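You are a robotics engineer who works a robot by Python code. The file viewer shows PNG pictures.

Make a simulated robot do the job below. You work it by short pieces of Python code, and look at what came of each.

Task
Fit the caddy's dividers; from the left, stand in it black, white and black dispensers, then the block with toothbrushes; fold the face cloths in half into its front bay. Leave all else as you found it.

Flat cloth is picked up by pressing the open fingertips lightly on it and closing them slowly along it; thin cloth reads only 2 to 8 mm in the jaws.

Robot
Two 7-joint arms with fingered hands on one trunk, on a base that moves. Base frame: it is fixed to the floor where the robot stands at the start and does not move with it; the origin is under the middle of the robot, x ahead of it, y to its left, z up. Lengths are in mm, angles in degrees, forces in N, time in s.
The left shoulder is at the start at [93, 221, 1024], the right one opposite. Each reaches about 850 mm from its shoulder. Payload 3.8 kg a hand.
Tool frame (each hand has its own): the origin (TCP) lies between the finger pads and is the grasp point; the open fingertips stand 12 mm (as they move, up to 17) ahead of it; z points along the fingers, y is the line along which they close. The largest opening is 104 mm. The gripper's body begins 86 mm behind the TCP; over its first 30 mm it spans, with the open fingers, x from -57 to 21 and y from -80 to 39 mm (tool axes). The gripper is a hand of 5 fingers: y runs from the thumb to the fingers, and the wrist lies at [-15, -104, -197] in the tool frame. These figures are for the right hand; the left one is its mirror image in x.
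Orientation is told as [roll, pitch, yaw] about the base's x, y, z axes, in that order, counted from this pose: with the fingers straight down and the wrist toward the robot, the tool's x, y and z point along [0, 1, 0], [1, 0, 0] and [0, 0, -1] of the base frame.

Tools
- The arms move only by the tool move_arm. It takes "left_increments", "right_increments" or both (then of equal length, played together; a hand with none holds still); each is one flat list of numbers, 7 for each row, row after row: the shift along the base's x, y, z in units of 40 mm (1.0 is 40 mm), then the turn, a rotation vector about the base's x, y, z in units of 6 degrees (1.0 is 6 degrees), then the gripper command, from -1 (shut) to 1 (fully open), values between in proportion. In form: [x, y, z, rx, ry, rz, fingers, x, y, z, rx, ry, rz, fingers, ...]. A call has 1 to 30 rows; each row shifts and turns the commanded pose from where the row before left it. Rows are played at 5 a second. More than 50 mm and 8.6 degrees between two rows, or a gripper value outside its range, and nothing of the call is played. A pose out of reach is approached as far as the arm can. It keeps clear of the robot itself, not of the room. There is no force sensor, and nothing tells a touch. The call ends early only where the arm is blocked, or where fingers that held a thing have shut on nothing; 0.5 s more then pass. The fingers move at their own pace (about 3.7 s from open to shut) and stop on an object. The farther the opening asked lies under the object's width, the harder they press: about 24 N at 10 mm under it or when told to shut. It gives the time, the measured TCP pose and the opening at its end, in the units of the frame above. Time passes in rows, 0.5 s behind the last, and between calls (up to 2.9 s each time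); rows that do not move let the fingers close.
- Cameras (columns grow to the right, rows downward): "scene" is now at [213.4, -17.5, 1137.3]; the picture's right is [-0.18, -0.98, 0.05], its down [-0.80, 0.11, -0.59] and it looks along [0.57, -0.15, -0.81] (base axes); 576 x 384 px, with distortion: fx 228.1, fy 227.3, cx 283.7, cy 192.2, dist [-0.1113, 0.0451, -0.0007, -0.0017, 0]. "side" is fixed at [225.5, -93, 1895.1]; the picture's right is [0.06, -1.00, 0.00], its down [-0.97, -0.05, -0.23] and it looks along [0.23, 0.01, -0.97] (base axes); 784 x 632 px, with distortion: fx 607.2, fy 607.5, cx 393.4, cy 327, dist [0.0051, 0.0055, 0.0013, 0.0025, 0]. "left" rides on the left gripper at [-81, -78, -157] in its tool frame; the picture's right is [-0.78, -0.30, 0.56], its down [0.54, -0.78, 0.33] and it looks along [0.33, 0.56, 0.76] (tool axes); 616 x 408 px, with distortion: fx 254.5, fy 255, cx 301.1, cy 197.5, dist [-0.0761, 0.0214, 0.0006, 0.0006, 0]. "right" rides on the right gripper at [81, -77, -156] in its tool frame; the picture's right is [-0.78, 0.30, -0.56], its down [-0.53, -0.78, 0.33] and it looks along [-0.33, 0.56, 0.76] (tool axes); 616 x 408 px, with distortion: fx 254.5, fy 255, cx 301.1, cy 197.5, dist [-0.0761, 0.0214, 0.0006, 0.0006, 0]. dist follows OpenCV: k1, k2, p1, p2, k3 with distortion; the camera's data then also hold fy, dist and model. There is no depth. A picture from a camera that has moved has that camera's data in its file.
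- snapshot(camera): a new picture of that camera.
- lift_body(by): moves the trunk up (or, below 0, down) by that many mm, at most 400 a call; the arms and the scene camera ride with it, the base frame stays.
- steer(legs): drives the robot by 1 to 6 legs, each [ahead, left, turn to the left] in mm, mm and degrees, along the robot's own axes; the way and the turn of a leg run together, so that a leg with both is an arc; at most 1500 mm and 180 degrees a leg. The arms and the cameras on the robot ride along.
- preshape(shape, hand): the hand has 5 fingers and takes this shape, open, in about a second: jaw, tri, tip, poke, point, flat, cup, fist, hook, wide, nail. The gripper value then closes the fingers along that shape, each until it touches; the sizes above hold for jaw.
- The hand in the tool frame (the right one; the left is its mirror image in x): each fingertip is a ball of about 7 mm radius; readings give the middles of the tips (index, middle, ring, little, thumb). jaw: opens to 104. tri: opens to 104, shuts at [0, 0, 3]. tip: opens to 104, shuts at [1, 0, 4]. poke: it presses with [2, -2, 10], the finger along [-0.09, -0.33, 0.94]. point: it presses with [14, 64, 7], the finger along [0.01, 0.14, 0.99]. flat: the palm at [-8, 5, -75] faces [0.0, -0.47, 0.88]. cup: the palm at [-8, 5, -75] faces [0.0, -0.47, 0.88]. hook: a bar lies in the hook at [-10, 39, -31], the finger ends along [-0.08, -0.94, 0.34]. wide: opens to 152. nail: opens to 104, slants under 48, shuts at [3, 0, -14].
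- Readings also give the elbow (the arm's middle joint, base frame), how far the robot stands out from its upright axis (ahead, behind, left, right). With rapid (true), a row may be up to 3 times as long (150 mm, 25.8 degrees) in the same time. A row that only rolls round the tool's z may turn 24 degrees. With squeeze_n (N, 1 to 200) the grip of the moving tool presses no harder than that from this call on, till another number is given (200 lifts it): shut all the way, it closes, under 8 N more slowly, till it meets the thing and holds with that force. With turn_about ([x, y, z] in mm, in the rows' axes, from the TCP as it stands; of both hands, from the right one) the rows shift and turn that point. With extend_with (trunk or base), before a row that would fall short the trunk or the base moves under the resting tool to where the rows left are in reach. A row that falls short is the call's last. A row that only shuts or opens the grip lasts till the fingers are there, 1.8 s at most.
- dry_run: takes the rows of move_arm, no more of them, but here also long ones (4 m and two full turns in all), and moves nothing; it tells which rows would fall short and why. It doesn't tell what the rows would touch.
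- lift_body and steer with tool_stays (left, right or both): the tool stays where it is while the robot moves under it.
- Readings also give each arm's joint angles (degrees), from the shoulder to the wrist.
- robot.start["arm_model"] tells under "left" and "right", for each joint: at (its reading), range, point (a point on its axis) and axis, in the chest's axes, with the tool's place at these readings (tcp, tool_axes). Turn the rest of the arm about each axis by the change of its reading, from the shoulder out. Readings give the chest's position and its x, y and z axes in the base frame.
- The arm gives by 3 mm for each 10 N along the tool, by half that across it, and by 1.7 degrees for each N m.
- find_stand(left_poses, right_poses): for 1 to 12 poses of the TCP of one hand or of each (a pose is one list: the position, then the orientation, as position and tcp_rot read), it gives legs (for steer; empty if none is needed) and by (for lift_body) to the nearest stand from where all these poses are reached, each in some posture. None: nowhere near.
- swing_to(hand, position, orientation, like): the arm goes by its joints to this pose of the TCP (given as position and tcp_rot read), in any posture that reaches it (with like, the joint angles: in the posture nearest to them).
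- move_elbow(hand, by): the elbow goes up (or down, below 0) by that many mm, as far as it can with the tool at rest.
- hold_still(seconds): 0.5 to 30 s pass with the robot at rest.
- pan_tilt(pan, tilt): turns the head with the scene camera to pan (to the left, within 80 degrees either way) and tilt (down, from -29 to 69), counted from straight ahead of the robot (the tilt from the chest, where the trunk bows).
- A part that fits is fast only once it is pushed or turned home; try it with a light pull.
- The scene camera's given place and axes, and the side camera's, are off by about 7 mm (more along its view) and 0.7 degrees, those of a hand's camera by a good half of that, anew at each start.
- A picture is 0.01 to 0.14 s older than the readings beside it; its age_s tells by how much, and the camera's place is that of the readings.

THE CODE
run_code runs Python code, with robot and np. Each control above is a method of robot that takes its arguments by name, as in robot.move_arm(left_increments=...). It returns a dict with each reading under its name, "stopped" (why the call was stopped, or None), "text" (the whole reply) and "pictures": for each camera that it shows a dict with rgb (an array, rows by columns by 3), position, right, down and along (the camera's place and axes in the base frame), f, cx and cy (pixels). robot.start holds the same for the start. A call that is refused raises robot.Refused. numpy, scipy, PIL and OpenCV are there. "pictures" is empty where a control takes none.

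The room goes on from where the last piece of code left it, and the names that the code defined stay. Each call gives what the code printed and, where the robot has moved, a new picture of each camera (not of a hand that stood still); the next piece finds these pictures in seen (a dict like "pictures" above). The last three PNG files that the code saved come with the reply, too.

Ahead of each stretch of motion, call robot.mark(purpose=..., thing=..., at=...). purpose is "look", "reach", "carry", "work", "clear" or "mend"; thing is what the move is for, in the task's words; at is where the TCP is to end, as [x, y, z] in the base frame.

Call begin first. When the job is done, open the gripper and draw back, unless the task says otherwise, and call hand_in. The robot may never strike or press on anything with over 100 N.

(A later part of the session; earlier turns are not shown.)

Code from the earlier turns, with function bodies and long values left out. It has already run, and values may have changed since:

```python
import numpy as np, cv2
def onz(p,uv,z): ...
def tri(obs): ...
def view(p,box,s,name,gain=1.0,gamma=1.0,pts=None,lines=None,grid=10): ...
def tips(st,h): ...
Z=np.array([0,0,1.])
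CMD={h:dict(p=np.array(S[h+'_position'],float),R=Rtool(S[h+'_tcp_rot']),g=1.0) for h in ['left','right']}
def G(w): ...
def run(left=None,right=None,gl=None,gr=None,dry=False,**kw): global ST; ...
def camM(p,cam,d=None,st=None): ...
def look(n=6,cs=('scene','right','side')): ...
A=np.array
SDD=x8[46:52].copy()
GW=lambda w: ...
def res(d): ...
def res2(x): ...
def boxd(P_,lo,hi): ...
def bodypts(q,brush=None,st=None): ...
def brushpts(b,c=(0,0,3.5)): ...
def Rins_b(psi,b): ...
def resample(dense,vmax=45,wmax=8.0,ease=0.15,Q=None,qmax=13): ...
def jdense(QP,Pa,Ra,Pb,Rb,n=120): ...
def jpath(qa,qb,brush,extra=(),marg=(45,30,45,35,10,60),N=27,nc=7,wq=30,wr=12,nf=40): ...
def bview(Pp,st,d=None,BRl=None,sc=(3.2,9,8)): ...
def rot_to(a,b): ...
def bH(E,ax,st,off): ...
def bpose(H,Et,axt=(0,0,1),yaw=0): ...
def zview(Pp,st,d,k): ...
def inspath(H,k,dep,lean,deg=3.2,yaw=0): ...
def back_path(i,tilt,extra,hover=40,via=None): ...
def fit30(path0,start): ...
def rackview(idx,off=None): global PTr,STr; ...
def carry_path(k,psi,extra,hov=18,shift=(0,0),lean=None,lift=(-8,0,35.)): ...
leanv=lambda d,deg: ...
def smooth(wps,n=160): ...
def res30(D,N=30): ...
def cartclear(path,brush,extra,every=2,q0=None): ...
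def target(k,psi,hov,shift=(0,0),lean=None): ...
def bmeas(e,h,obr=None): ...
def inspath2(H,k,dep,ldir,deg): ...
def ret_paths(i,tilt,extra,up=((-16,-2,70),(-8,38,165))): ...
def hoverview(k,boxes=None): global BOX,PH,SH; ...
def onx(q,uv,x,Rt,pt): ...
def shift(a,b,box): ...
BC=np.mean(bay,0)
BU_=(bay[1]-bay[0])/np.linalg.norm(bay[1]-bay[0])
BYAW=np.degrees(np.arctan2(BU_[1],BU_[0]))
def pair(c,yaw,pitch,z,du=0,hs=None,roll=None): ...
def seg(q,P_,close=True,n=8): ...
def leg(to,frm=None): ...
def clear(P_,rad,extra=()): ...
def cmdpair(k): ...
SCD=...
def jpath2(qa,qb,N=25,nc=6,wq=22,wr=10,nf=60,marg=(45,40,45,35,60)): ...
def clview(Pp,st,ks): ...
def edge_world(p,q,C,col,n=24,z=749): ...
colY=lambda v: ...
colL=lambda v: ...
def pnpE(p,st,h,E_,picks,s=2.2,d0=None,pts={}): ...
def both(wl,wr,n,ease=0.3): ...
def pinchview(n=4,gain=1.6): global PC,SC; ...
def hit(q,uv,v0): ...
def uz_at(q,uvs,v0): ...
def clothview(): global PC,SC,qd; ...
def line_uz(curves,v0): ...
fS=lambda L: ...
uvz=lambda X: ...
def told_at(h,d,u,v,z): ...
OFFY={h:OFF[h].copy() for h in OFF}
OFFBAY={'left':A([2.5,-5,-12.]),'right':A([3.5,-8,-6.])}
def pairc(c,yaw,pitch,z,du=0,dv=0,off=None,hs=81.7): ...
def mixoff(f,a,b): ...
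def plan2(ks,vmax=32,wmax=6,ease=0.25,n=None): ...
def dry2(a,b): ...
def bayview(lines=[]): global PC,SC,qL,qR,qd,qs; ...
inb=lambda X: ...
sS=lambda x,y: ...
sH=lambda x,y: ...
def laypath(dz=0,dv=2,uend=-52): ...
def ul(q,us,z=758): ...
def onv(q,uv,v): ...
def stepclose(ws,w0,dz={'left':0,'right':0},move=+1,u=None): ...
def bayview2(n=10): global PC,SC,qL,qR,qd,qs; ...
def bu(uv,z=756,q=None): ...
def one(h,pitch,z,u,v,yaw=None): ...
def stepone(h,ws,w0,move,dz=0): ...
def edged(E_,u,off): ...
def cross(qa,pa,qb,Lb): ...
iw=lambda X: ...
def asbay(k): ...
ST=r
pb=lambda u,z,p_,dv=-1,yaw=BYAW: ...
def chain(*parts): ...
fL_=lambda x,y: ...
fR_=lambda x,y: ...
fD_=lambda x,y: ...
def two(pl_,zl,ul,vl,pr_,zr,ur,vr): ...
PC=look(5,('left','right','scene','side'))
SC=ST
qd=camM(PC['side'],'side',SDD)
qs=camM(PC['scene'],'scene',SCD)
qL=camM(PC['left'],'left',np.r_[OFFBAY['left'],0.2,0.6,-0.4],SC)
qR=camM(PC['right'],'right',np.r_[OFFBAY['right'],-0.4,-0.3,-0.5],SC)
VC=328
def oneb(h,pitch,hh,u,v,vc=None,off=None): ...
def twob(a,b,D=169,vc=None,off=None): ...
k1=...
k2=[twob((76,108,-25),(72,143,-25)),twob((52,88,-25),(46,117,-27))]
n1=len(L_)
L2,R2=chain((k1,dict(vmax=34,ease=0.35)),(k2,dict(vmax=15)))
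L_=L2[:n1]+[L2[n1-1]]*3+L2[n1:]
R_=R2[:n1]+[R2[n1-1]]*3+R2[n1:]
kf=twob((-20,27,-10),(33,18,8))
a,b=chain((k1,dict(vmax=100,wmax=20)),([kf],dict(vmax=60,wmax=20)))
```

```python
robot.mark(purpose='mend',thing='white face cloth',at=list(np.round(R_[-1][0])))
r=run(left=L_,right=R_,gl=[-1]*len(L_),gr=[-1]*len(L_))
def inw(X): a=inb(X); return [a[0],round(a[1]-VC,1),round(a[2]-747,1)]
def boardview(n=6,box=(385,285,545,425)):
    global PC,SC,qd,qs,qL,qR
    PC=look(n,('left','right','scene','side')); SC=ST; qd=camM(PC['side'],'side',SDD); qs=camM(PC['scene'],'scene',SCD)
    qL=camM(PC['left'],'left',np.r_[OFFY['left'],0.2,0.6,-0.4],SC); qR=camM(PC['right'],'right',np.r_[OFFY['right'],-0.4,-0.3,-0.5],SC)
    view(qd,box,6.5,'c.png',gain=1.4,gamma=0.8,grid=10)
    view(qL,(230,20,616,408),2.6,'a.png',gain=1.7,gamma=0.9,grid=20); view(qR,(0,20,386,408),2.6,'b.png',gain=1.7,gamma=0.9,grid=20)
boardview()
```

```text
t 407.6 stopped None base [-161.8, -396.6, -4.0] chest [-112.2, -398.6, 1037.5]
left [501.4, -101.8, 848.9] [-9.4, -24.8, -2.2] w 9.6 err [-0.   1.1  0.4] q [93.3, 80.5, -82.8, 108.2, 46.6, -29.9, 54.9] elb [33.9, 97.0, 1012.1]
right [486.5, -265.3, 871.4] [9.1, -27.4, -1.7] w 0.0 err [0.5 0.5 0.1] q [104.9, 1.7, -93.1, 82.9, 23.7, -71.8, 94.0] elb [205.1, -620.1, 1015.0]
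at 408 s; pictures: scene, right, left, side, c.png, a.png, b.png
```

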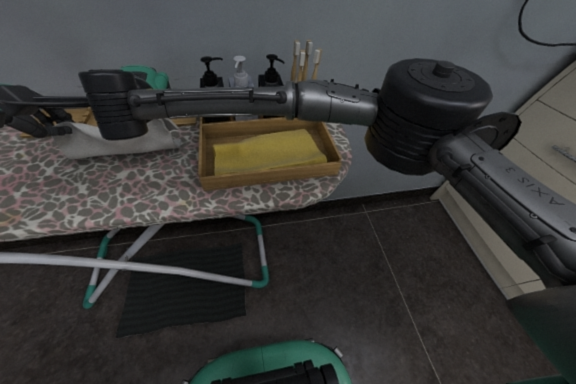

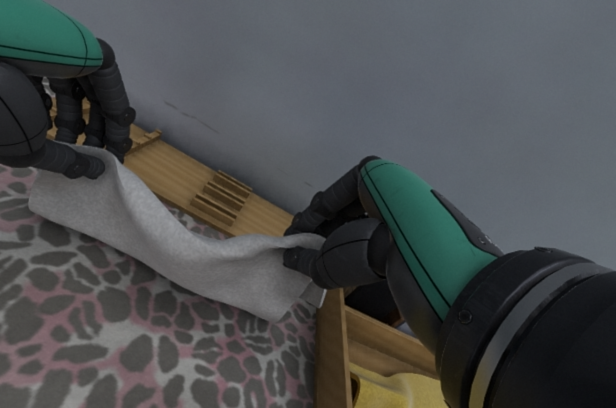

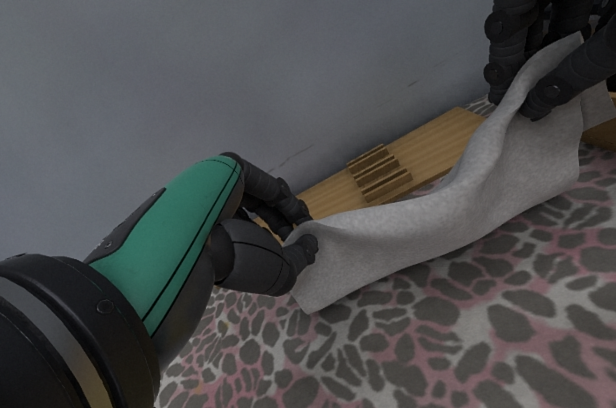

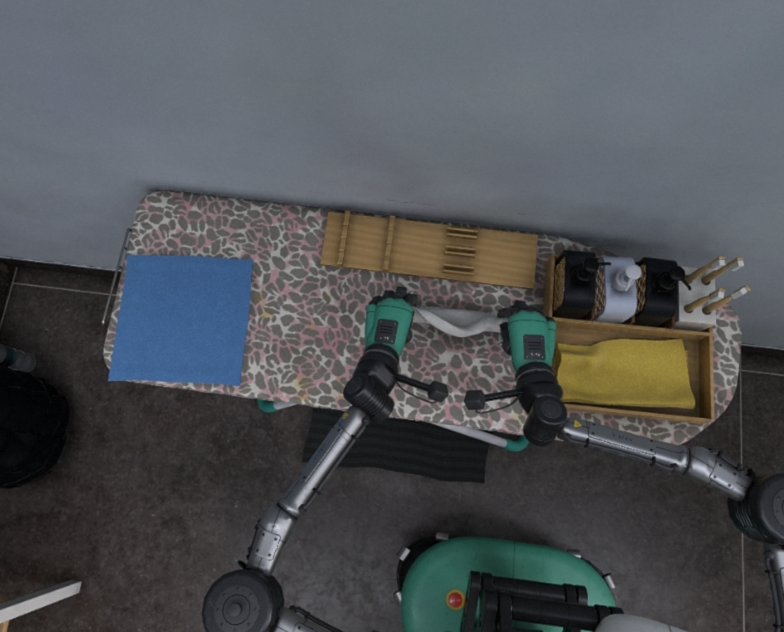

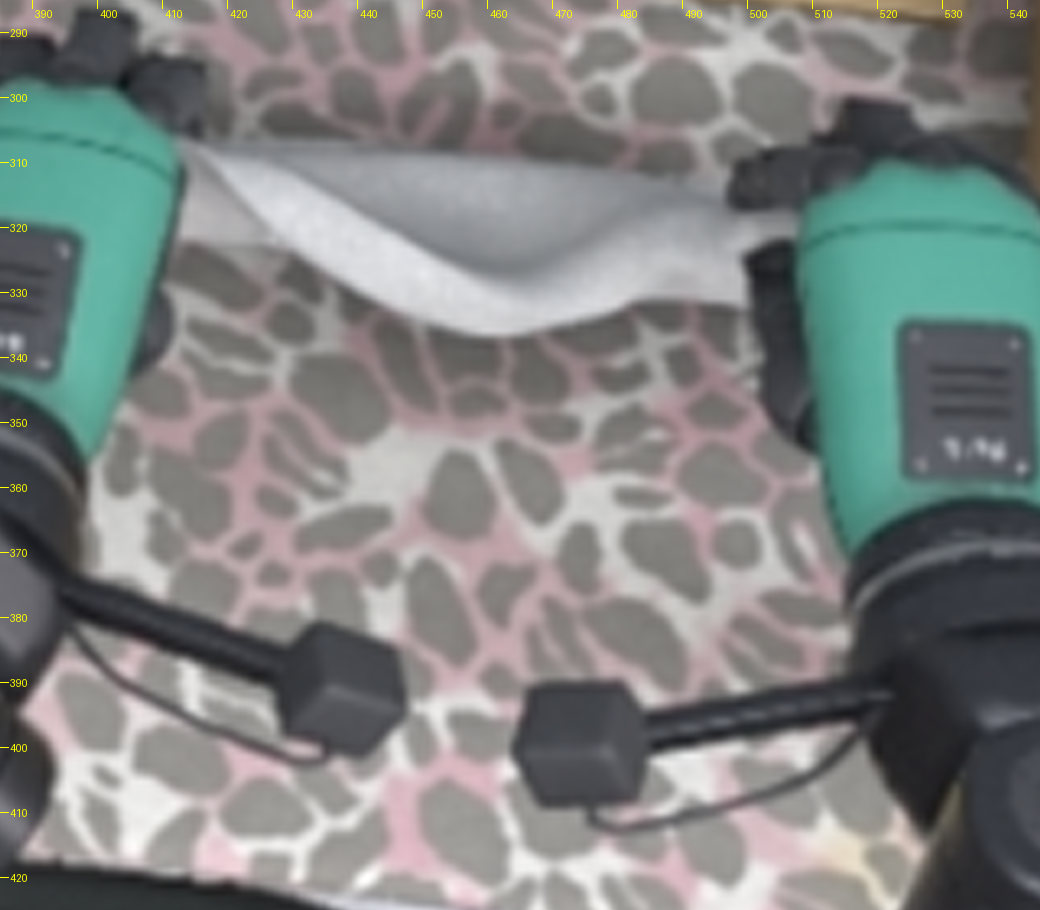

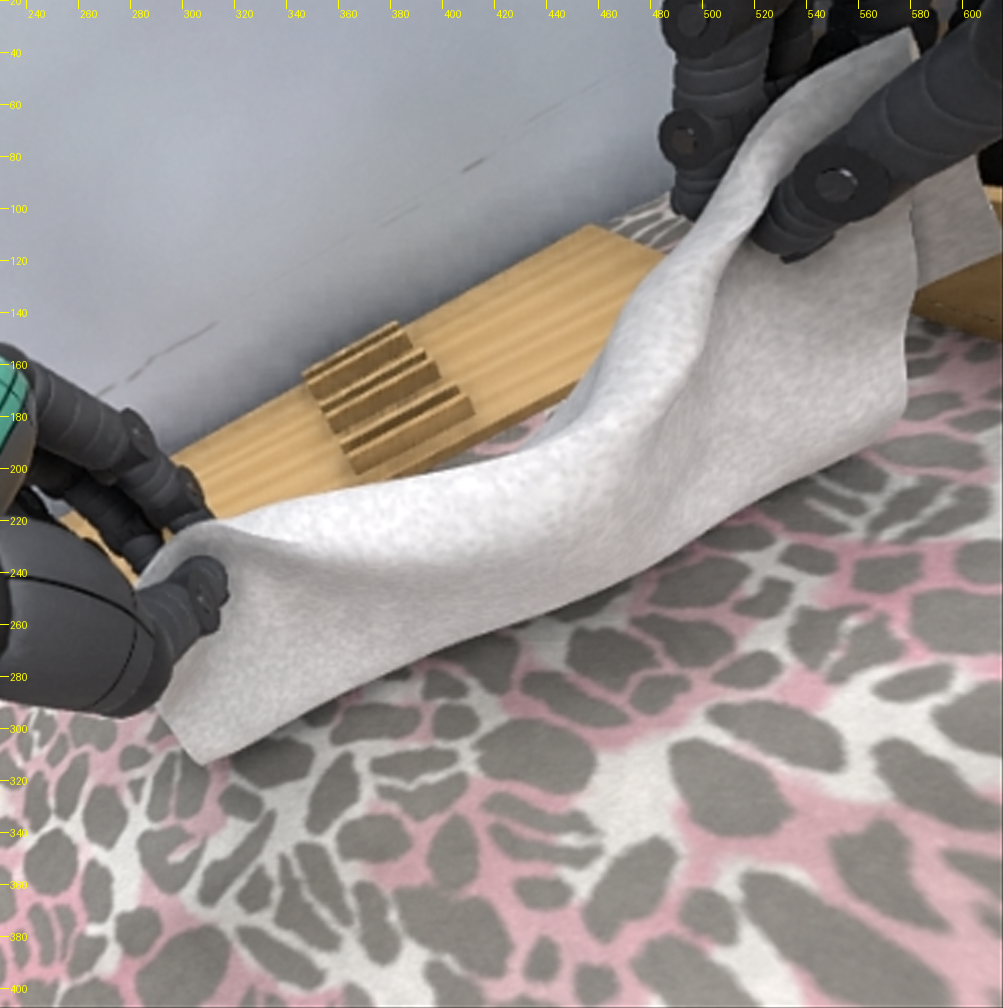

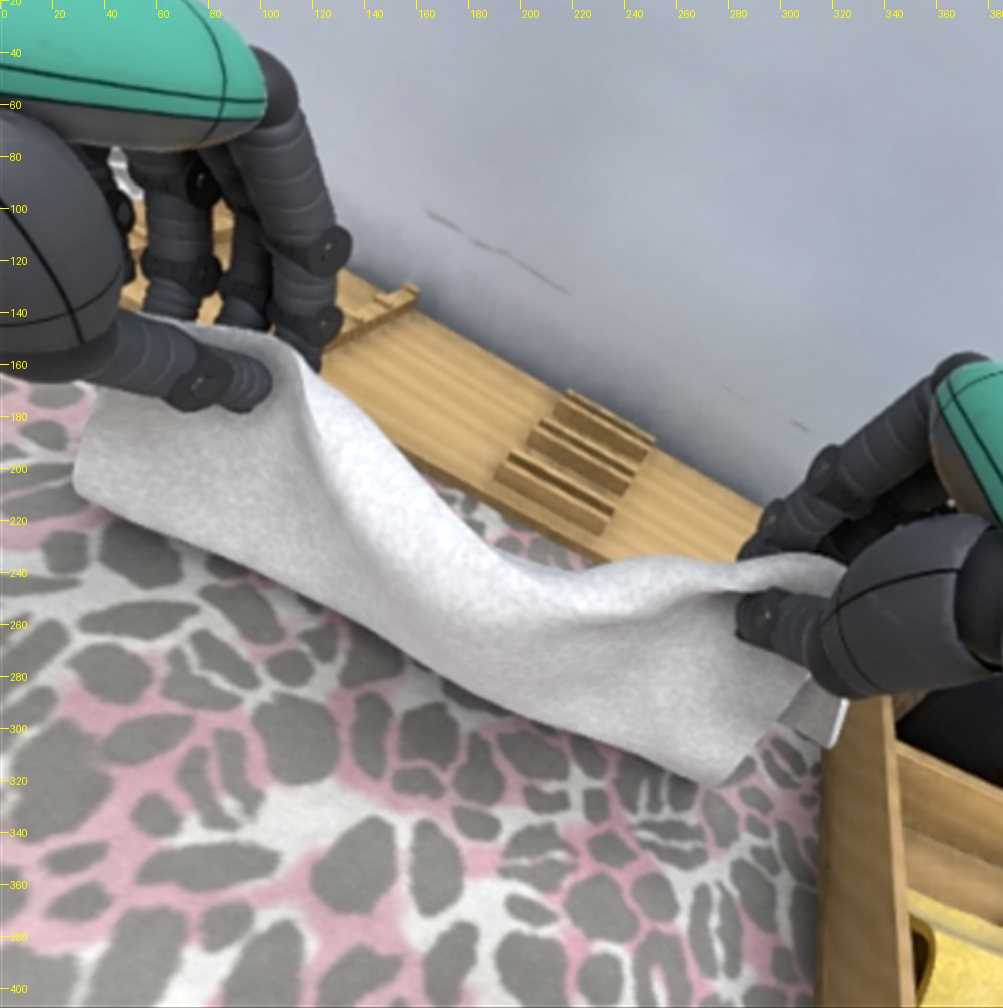

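```python
for uv in [(418,306.7),(440,307.3),(460,308.5),(480,310.8),(492,314)]: print(uv,[inw(onz(qd,uv,z)) for z in (749,765,785)])
for uv in [(415,322.5),(424,323),(462,337),(487,331),(498,332)]: print('front',uv,[inw(onz(qd,uv,z)) for z in (755,790)])
fa=lambda x,y:(230+x/2.6,20+y/2.6); fb=lambda x,y:(x/2.6,20+y/2.6)
for nm,ob in {'BLbend':[(qL,fa(203,763)),(qR,fb(76,488))],'BRbend':[(qL,fa(905,412)),(qR,fb(717,785))],'TR':[(qL,fa(1002,250)),(qR,fb(832,745))]}.items():
    X,e=tri([(q,A(u)) for q,u in ob]); print(nm,inw(X),e)
for h in ('left','right'): print(h,inw(A(ST[h+'_position'])+OFFY[h]))
view(qs,(20,80,200,180),6.5,'a.png',gain=1.6,gamma=0.8,grid=10)
view(qd,(405,295,510,345),11,'b.png',gain=1.3,gamma=0.9,grid=10)
```

```text
(418, 306.7) [[88.0, 65.9, 2.0], [83.7, 66.1, 18.0], [78.2, 66.3, 38.0]]
(440, 307.3) [[91.1, 23.0, 2.0], [86.7, 23.8, 18.0], [81.2, 24.9, 38.0]]
(460, 308.5) [[92.7, -16.0, 2.0], [88.2, -14.6, 18.0], [82.7, -12.9, 38.0]]
(480, 310.8) [[92.0, -55.1, 2.0], [87.6, -53.2, 18.0], [82.0, -50.8, 38.0]]
(492, 314) [[87.9, -78.7, 2.0], [83.6, -76.5, 18.0], [78.1, -73.7, 38.0]]
front (415, 322.5) [[54.3, 68.8, 8.0], [45.8, 69.2, 43.0]]
front (424, 323) [[55.1, 51.4, 8.0], [46.5, 52.3, 43.0]]
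front (462, 337) [[35.0, -23.6, 8.0], [27.0, -20.4, 43.0]]
front (487, 331) [[51.6, -70.5, 8.0], [43.1, -65.8, 43.0]]
front (498, 332) [[51.8, -91.6, 8.0], [43.3, -86.3, 43.0]]
BLbend [42.5, 119.4, 20.6] [array([0. , 0.1]), array([ 0.1, -0.1])]
BRbend [42.7, -113.1, 27.6] [array([1.7, 1.7]), array([ 0.6, -1.6])]
TR [50.9, -140.7, 61.3] [array([0.1, 0.1]), array([ 0., -0.])]
left [51.9, 84.3, 88.4]
right [46.4, -82.7, 117.1]
at 408 s; pictures: a.png, b.png
```

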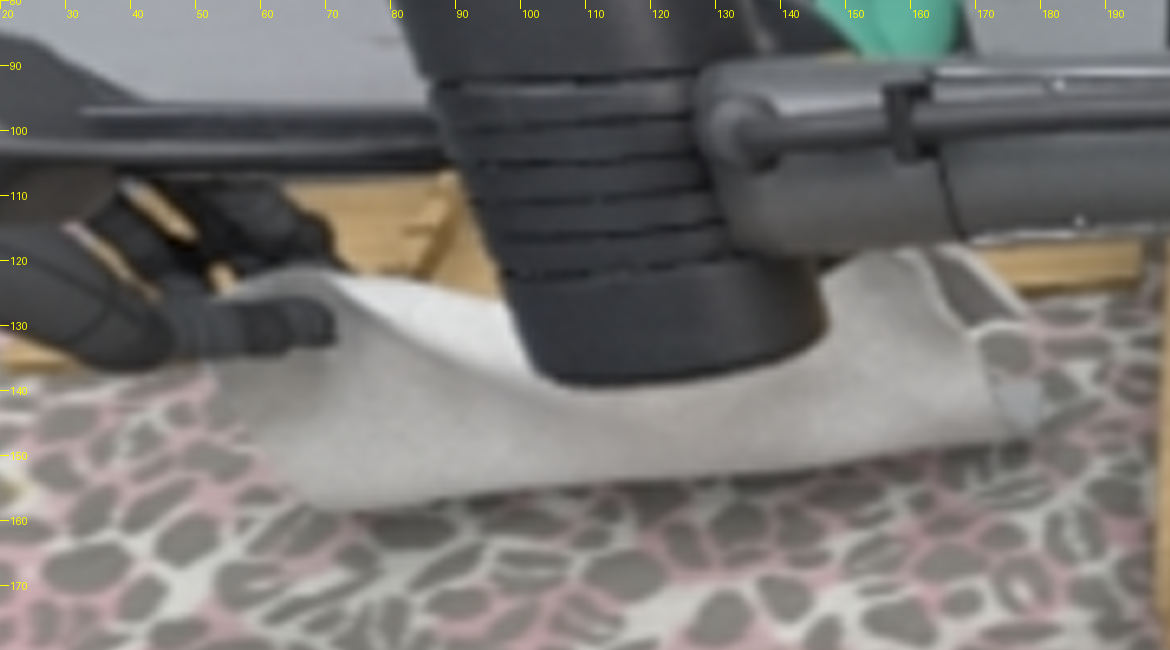

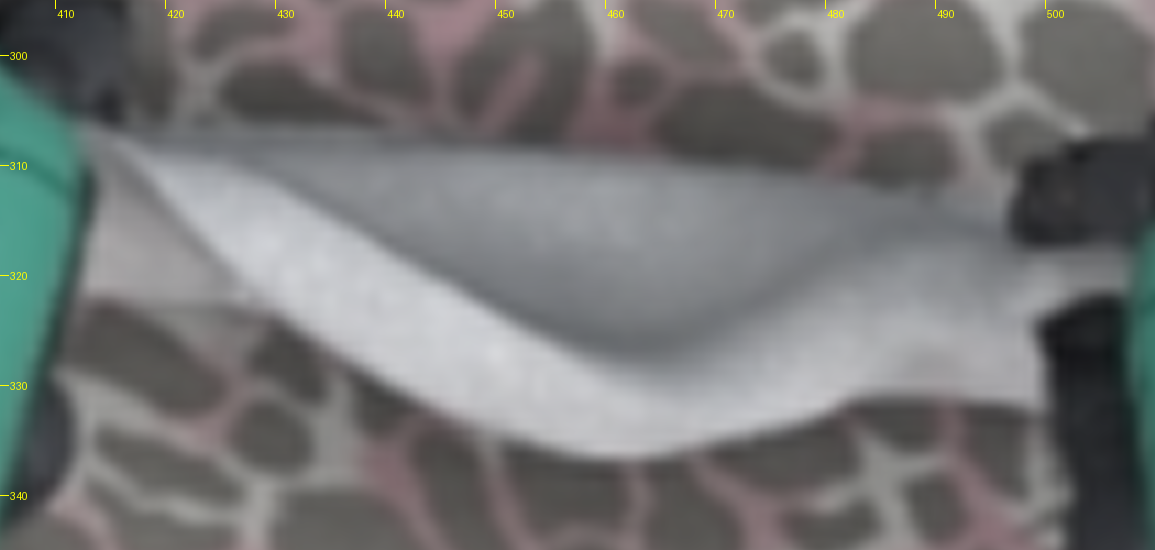

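```python
k3=[twob((38,78,-24),(66,88,-32),D=170),twob((25,66,-22),(74,59,-35),D=172),twob((3,45,-15),(61,37,-17),D=173),twob((-12,29,-10),(46,24,3),D=173)]
L_,R_=plan2(k3,vmax=16,wmax=6.5)
print(len(L_))
robot.mark(purpose='mend',thing='white face cloth',at=list(np.round(R_[-1][0])))
r=run(left=L_,right=R_,gl=[-1]*len(L_),gr=[-1]*len(L_))
boardview()
for h in ('left','right'): print(h,[inw(t) for t in tips(ST,h)+OFFY[h]])
```

```text
14
t 410.9 stopped None base [-161.8, -396.6, -4.0] chest [-111.5, -399.0, 1035.9]
left [437.7, -100.5, 790.1] [-9.0, -10.1, -2.4] w 9.4 err [0.3 1.4 0.6] q [91.1, 84.4, -83.8, 113.5, 59.5, -38.5, 46.6] elb [15.0, 103.1, 1011.9]
right [486.3, -263.3, 780.1] [9.5, 2.5, -1.5] w 0.0 err [0.2 0.7 1.8] q [98.3, -6.6, -85.6, 57.4, 51.5, -67.2, 70.8] elb [200.1, -578.2, 983.0]
left [[3.4, 75.1, 28.8], [0.1, 93.2, 27.1], [-4.5, 110.0, 26.7], [-2.3, 127.5, 36.1], [-13.7, 80.5, 31.2]]
right [[51.7, -73.2, 21.6], [49.9, -91.6, 18.3], [46.4, -107.9, 20.4], [47.7, -123.9, 29.9], [35.7, -79.8, 22.0]]
at 411 s; pictures: scene, right, left, side, c.png, a.png, b.png
```

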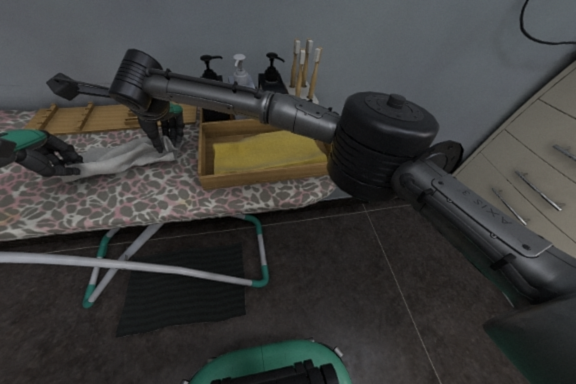

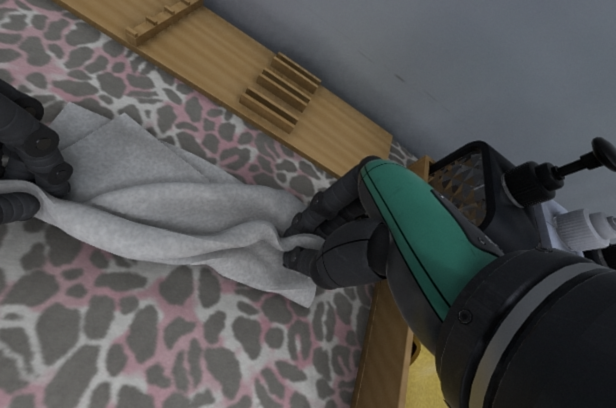

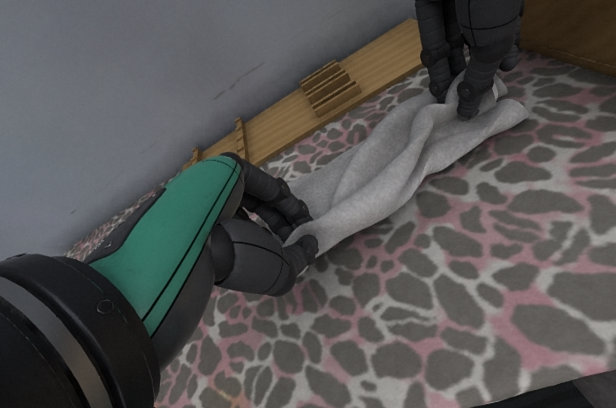

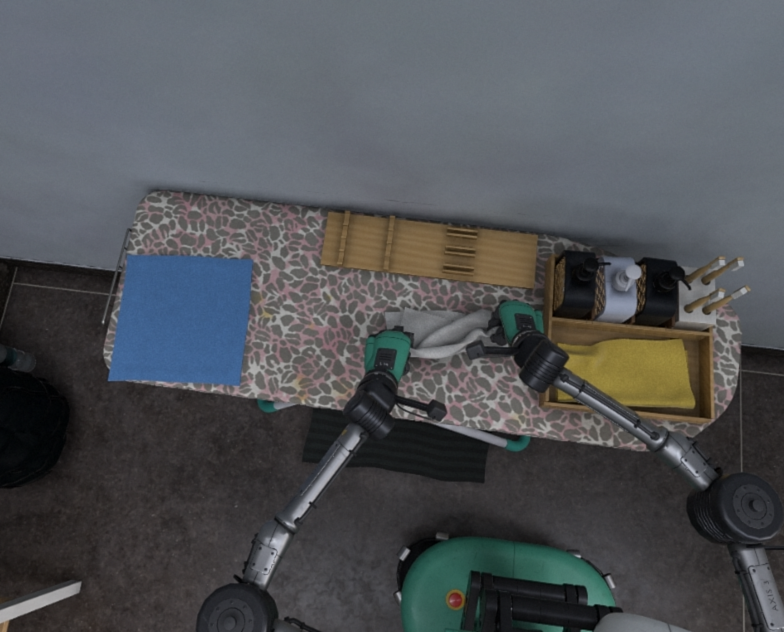

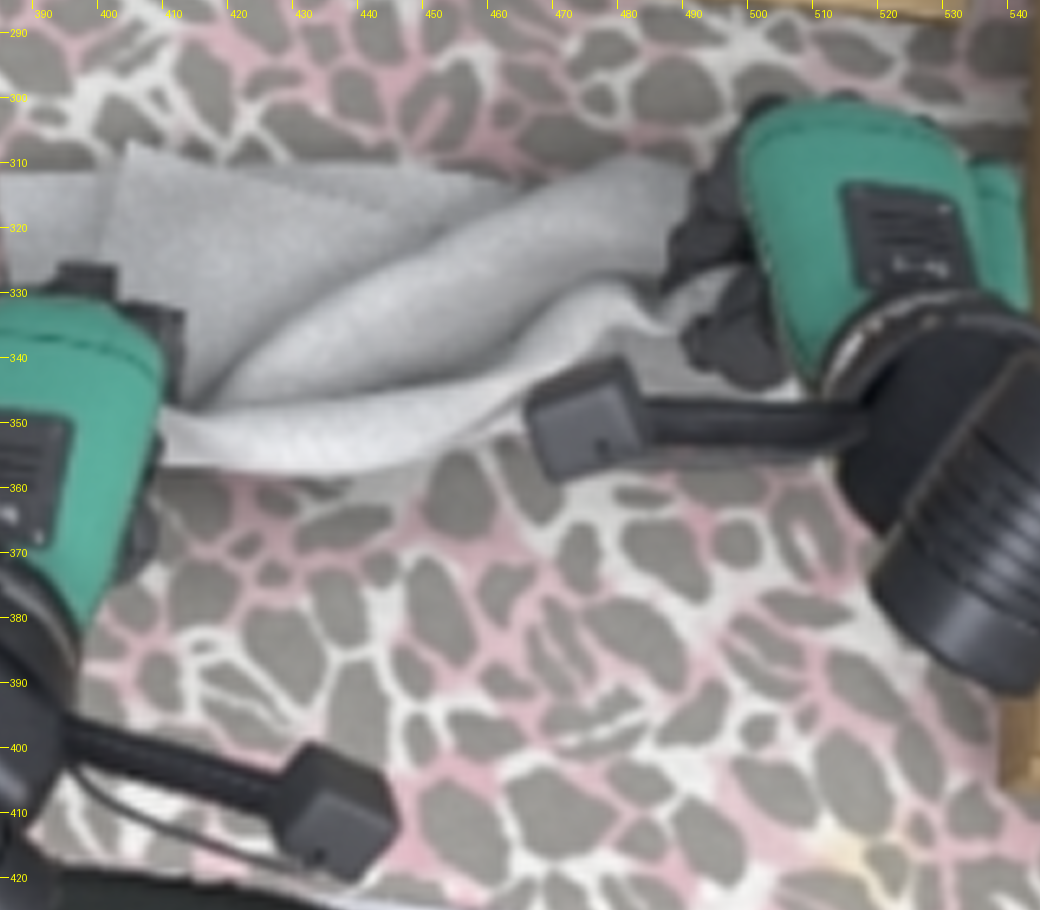

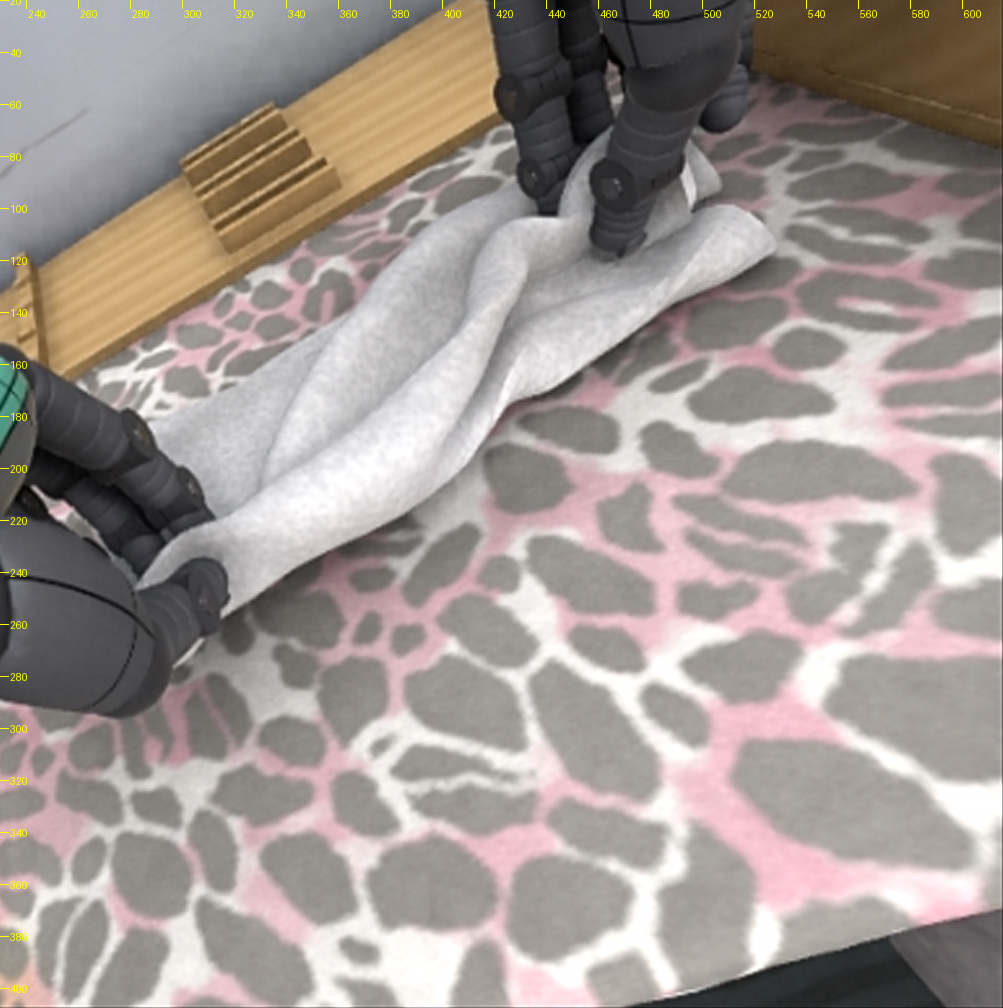

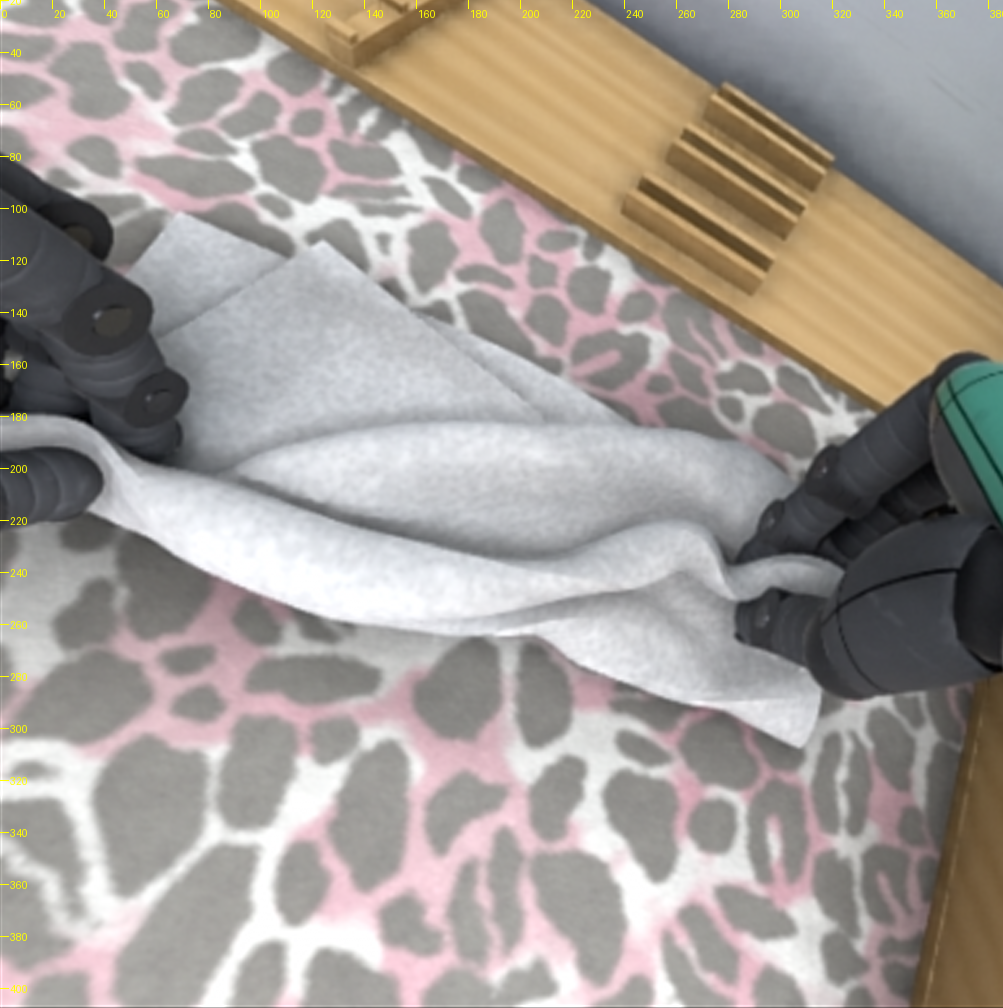

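```python
for nm,ob in {'foldR':[(qL,fa(775,243)),(qR,fb(803,748))],'TL':[(qd,(404.7,307.3)),(qR,fb(323,241))],'BL':[(qd,(385,311.3)),(qR,fb(178,212))]}.items():
    X,e=tri([(q,A(u)) for q,u in ob]); print(nm,inw(X),e)
print([inw(onz(qd,uv,749)) for uv in [(390,311.3),(430,310),(450,311),(462,312.5)]])
def fpose(h,W,uf,hf,v,pitch):
    """pose with the middle fingertip's centre at u=uf, height hf over the board"""
    p,R=oneb(h,pitch,20,0,v); t=A([-11.3 if h=='right' else 11,(max(W,0)+15)/2,4.0]); c=inw(p+OFFY[h]+R@t)
    return (p+BU_*(uf-c[0])+Z*(hf-c[2]),R)
vR=inw(CMD['right']['p']+OFFY['right'])[1]; print(vR)
Ws=[0,14,21,28,35,42,49,56,62]
R_=[fpose('right',W,50,15.0,vR,1 if i==0 else 0) for i,W in enumerate(Ws)]
robot.mark(purpose='mend',thing='white face cloth',at=list(np.round(R_[-1][0])))
r=run(right=R_,gr=[GW(w) for w in Ws])
boardview()
for h in ('right',): print(h,[inw(t) for t in tips(ST,h)+OFFY[h]])
```

```text
foldR [10.5, -111.0, 8.4] [array([ 2.3, -0.7]), array([-1.1, -1.4])]
TL [82.4, 91.8, 6.8] [array([-0.1,  0.2]), array([ 0.6, -0.3])]
BL [70.5, 129.6, 1.6] [array([-0.4,  0.9]), array([ 2.3, -1.3])]
[[73.3, 119.3, 2.0], [83.7, 42.0, 2.0], [85.7, 3.0, 2.0], [85.0, -20.5, 2.0]]
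-81.5
t 413.2 stopped None base [-161.8, -396.6, -4.0] chest [-111.5, -399.0, 1035.9]
right [451.9, -262.2, 776.0] [9.4, -0.6, -1.6] w 62.9 err [0.4 0.4 1.1] q [97.2, -1.5, -87.6, 71.6, 45.4, -70.7, 80.3] elb [201.0, -603.2, 976.0]
right [[50.1, -73.7, 19.3], [58.5, -91.1, 18.9], [49.8, -106.3, 18.0], [51.1, -124.3, 26.8], [-26.5, -80.8, 18.0]]
at 414 s; pictures: scene, right, side, c.png, a.png, b.png
```

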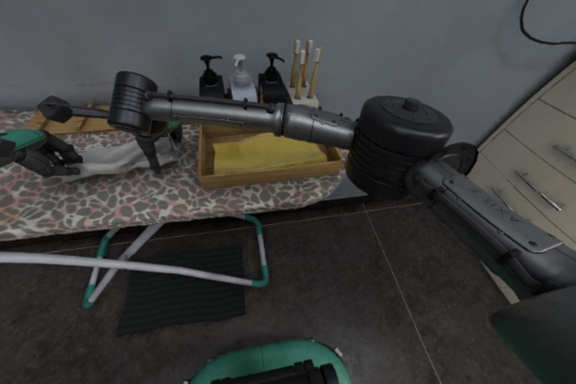

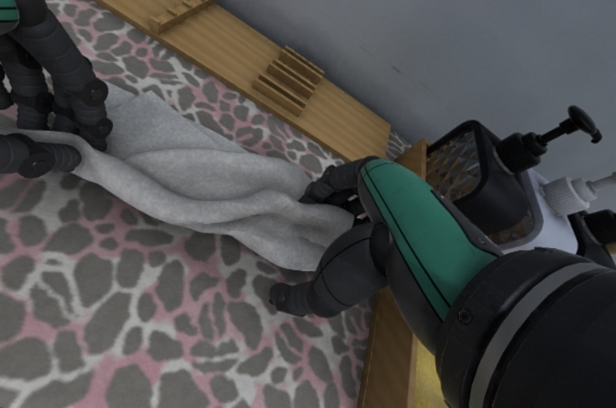

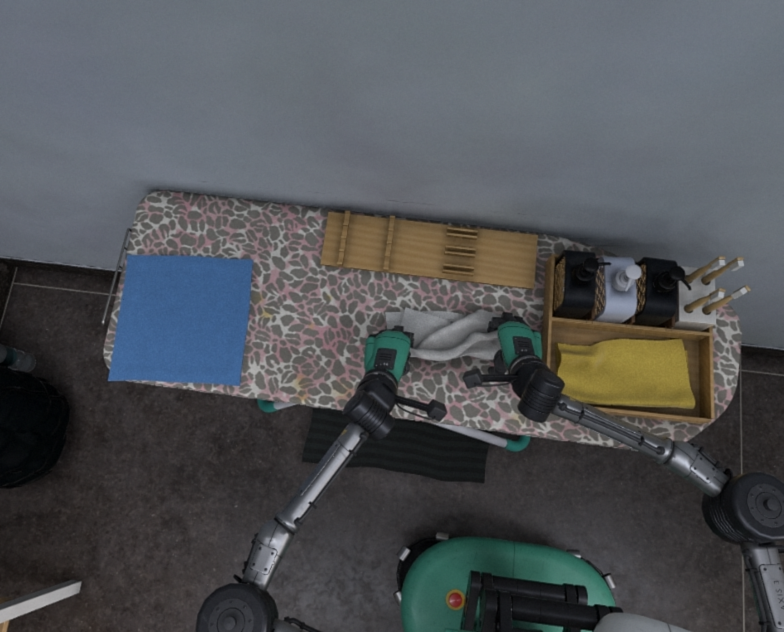

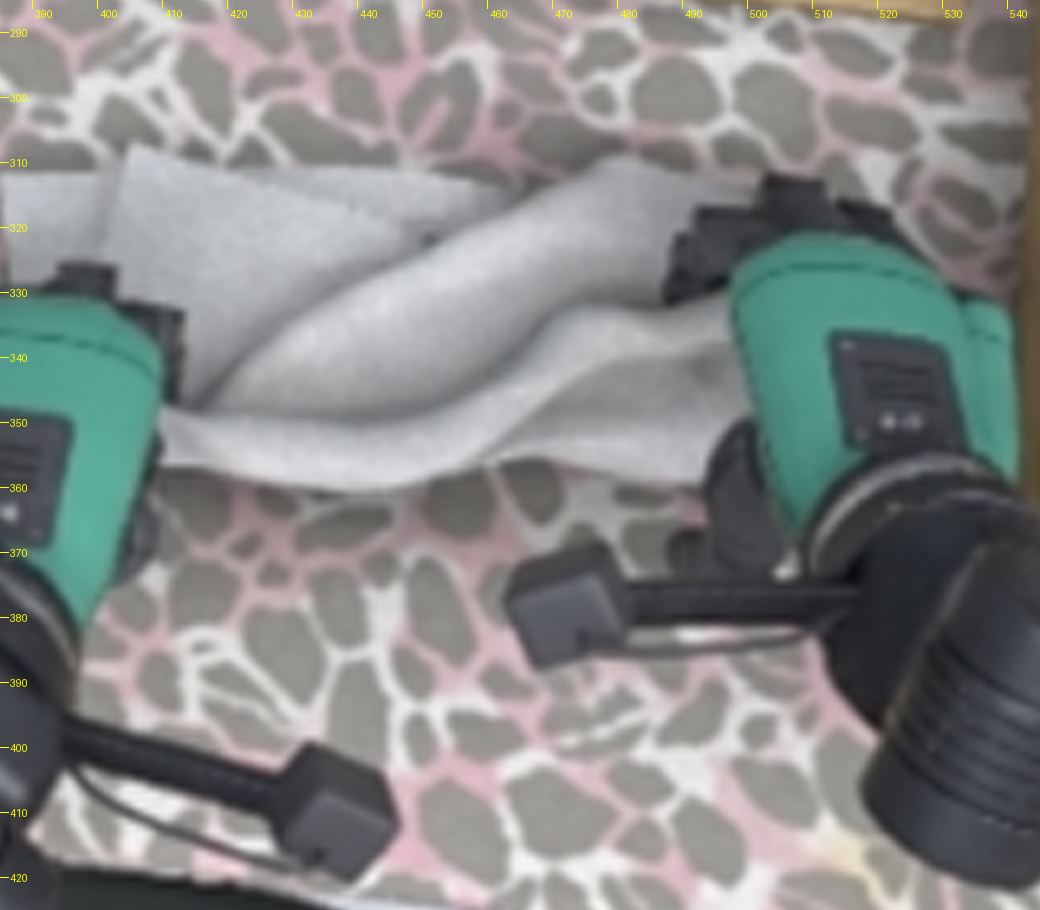

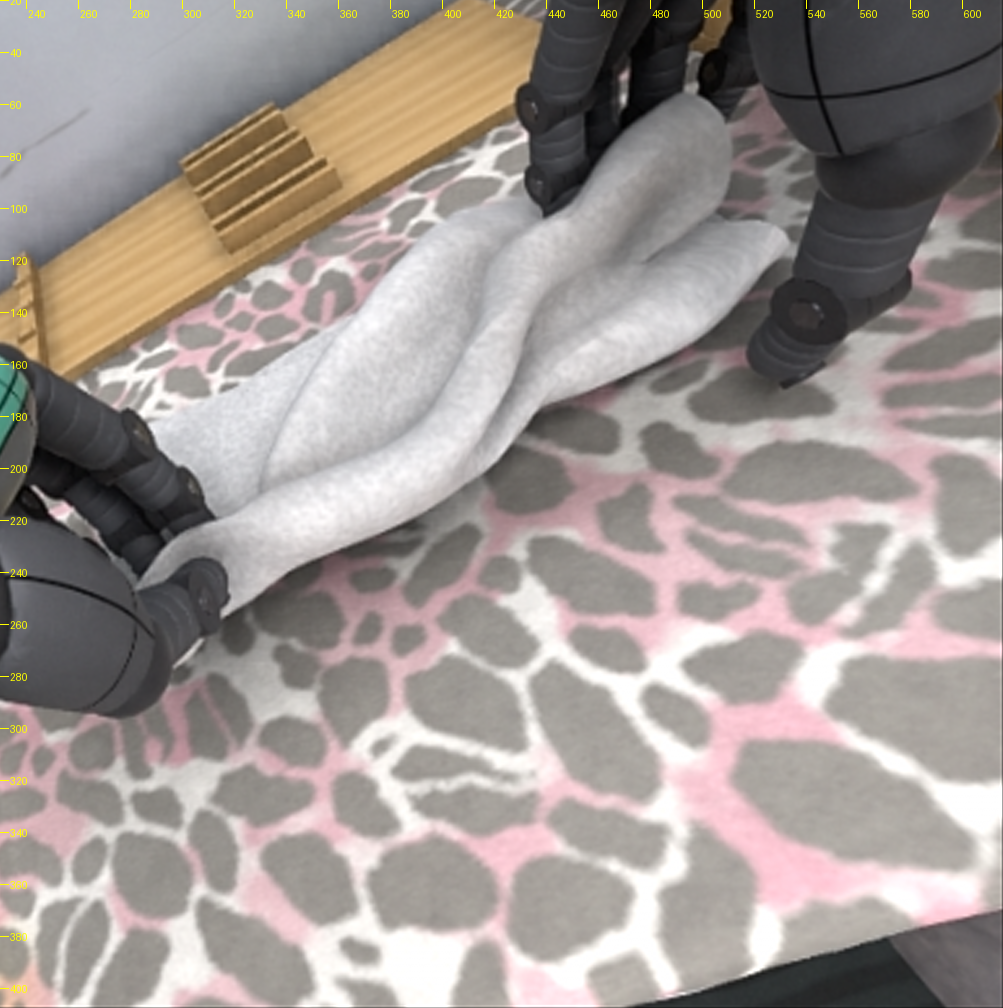

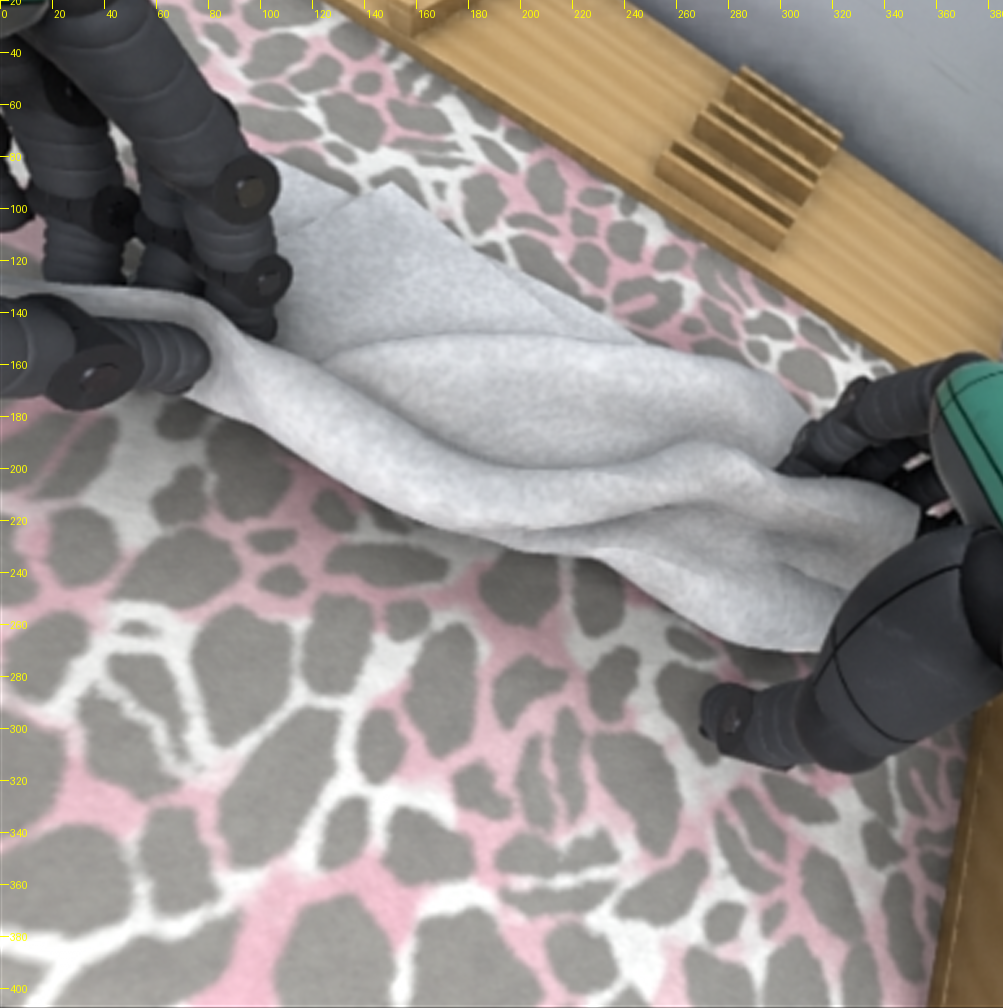

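```python
Ws=[56,48,40,32,24,16,0,0,0]
hs_=[22,24,24,24,23,22,21,21,21]; ps_=[3,6,6,6,5,3,1,0,0]
R_=[fpose('right',W if i<6 else [8,0,0][i-6],50,hs_[i],vR,ps_[i]) for i,W in enumerate(Ws)]
robot.mark(purpose='mend',thing='white face cloth',at=list(np.round(R_[-1][0])))
r=run(right=R_,gr=[GW(w) for w in Ws])
boardview(4)
for h in ('right',): print(h,[inw(t) for t in tips(ST,h)+OFFY[h]])
```

```text
t 416.0 stopped None base [-161.8, -396.6, -4.0] chest [-111.8, -398.8, 1036.8]
right [482.8, -264.3, 782.0] [9.1, -0.2, -1.7] w 0.0 err [ 0.3 -0.4  1. ] q [98.2, -5.0, -86.9, 61.7, 48.3, -67.4, 74.3] elb [199.9, -585.9, 982.9]
right [[49.4, -74.2, 23.5], [47.6, -92.1, 21.0], [48.6, -107.8, 24.0], [50.1, -126.4, 33.4], [28.7, -81.4, 23.6]]
at 417 s; pictures: scene, right, side, c.png, a.png, b.png
```

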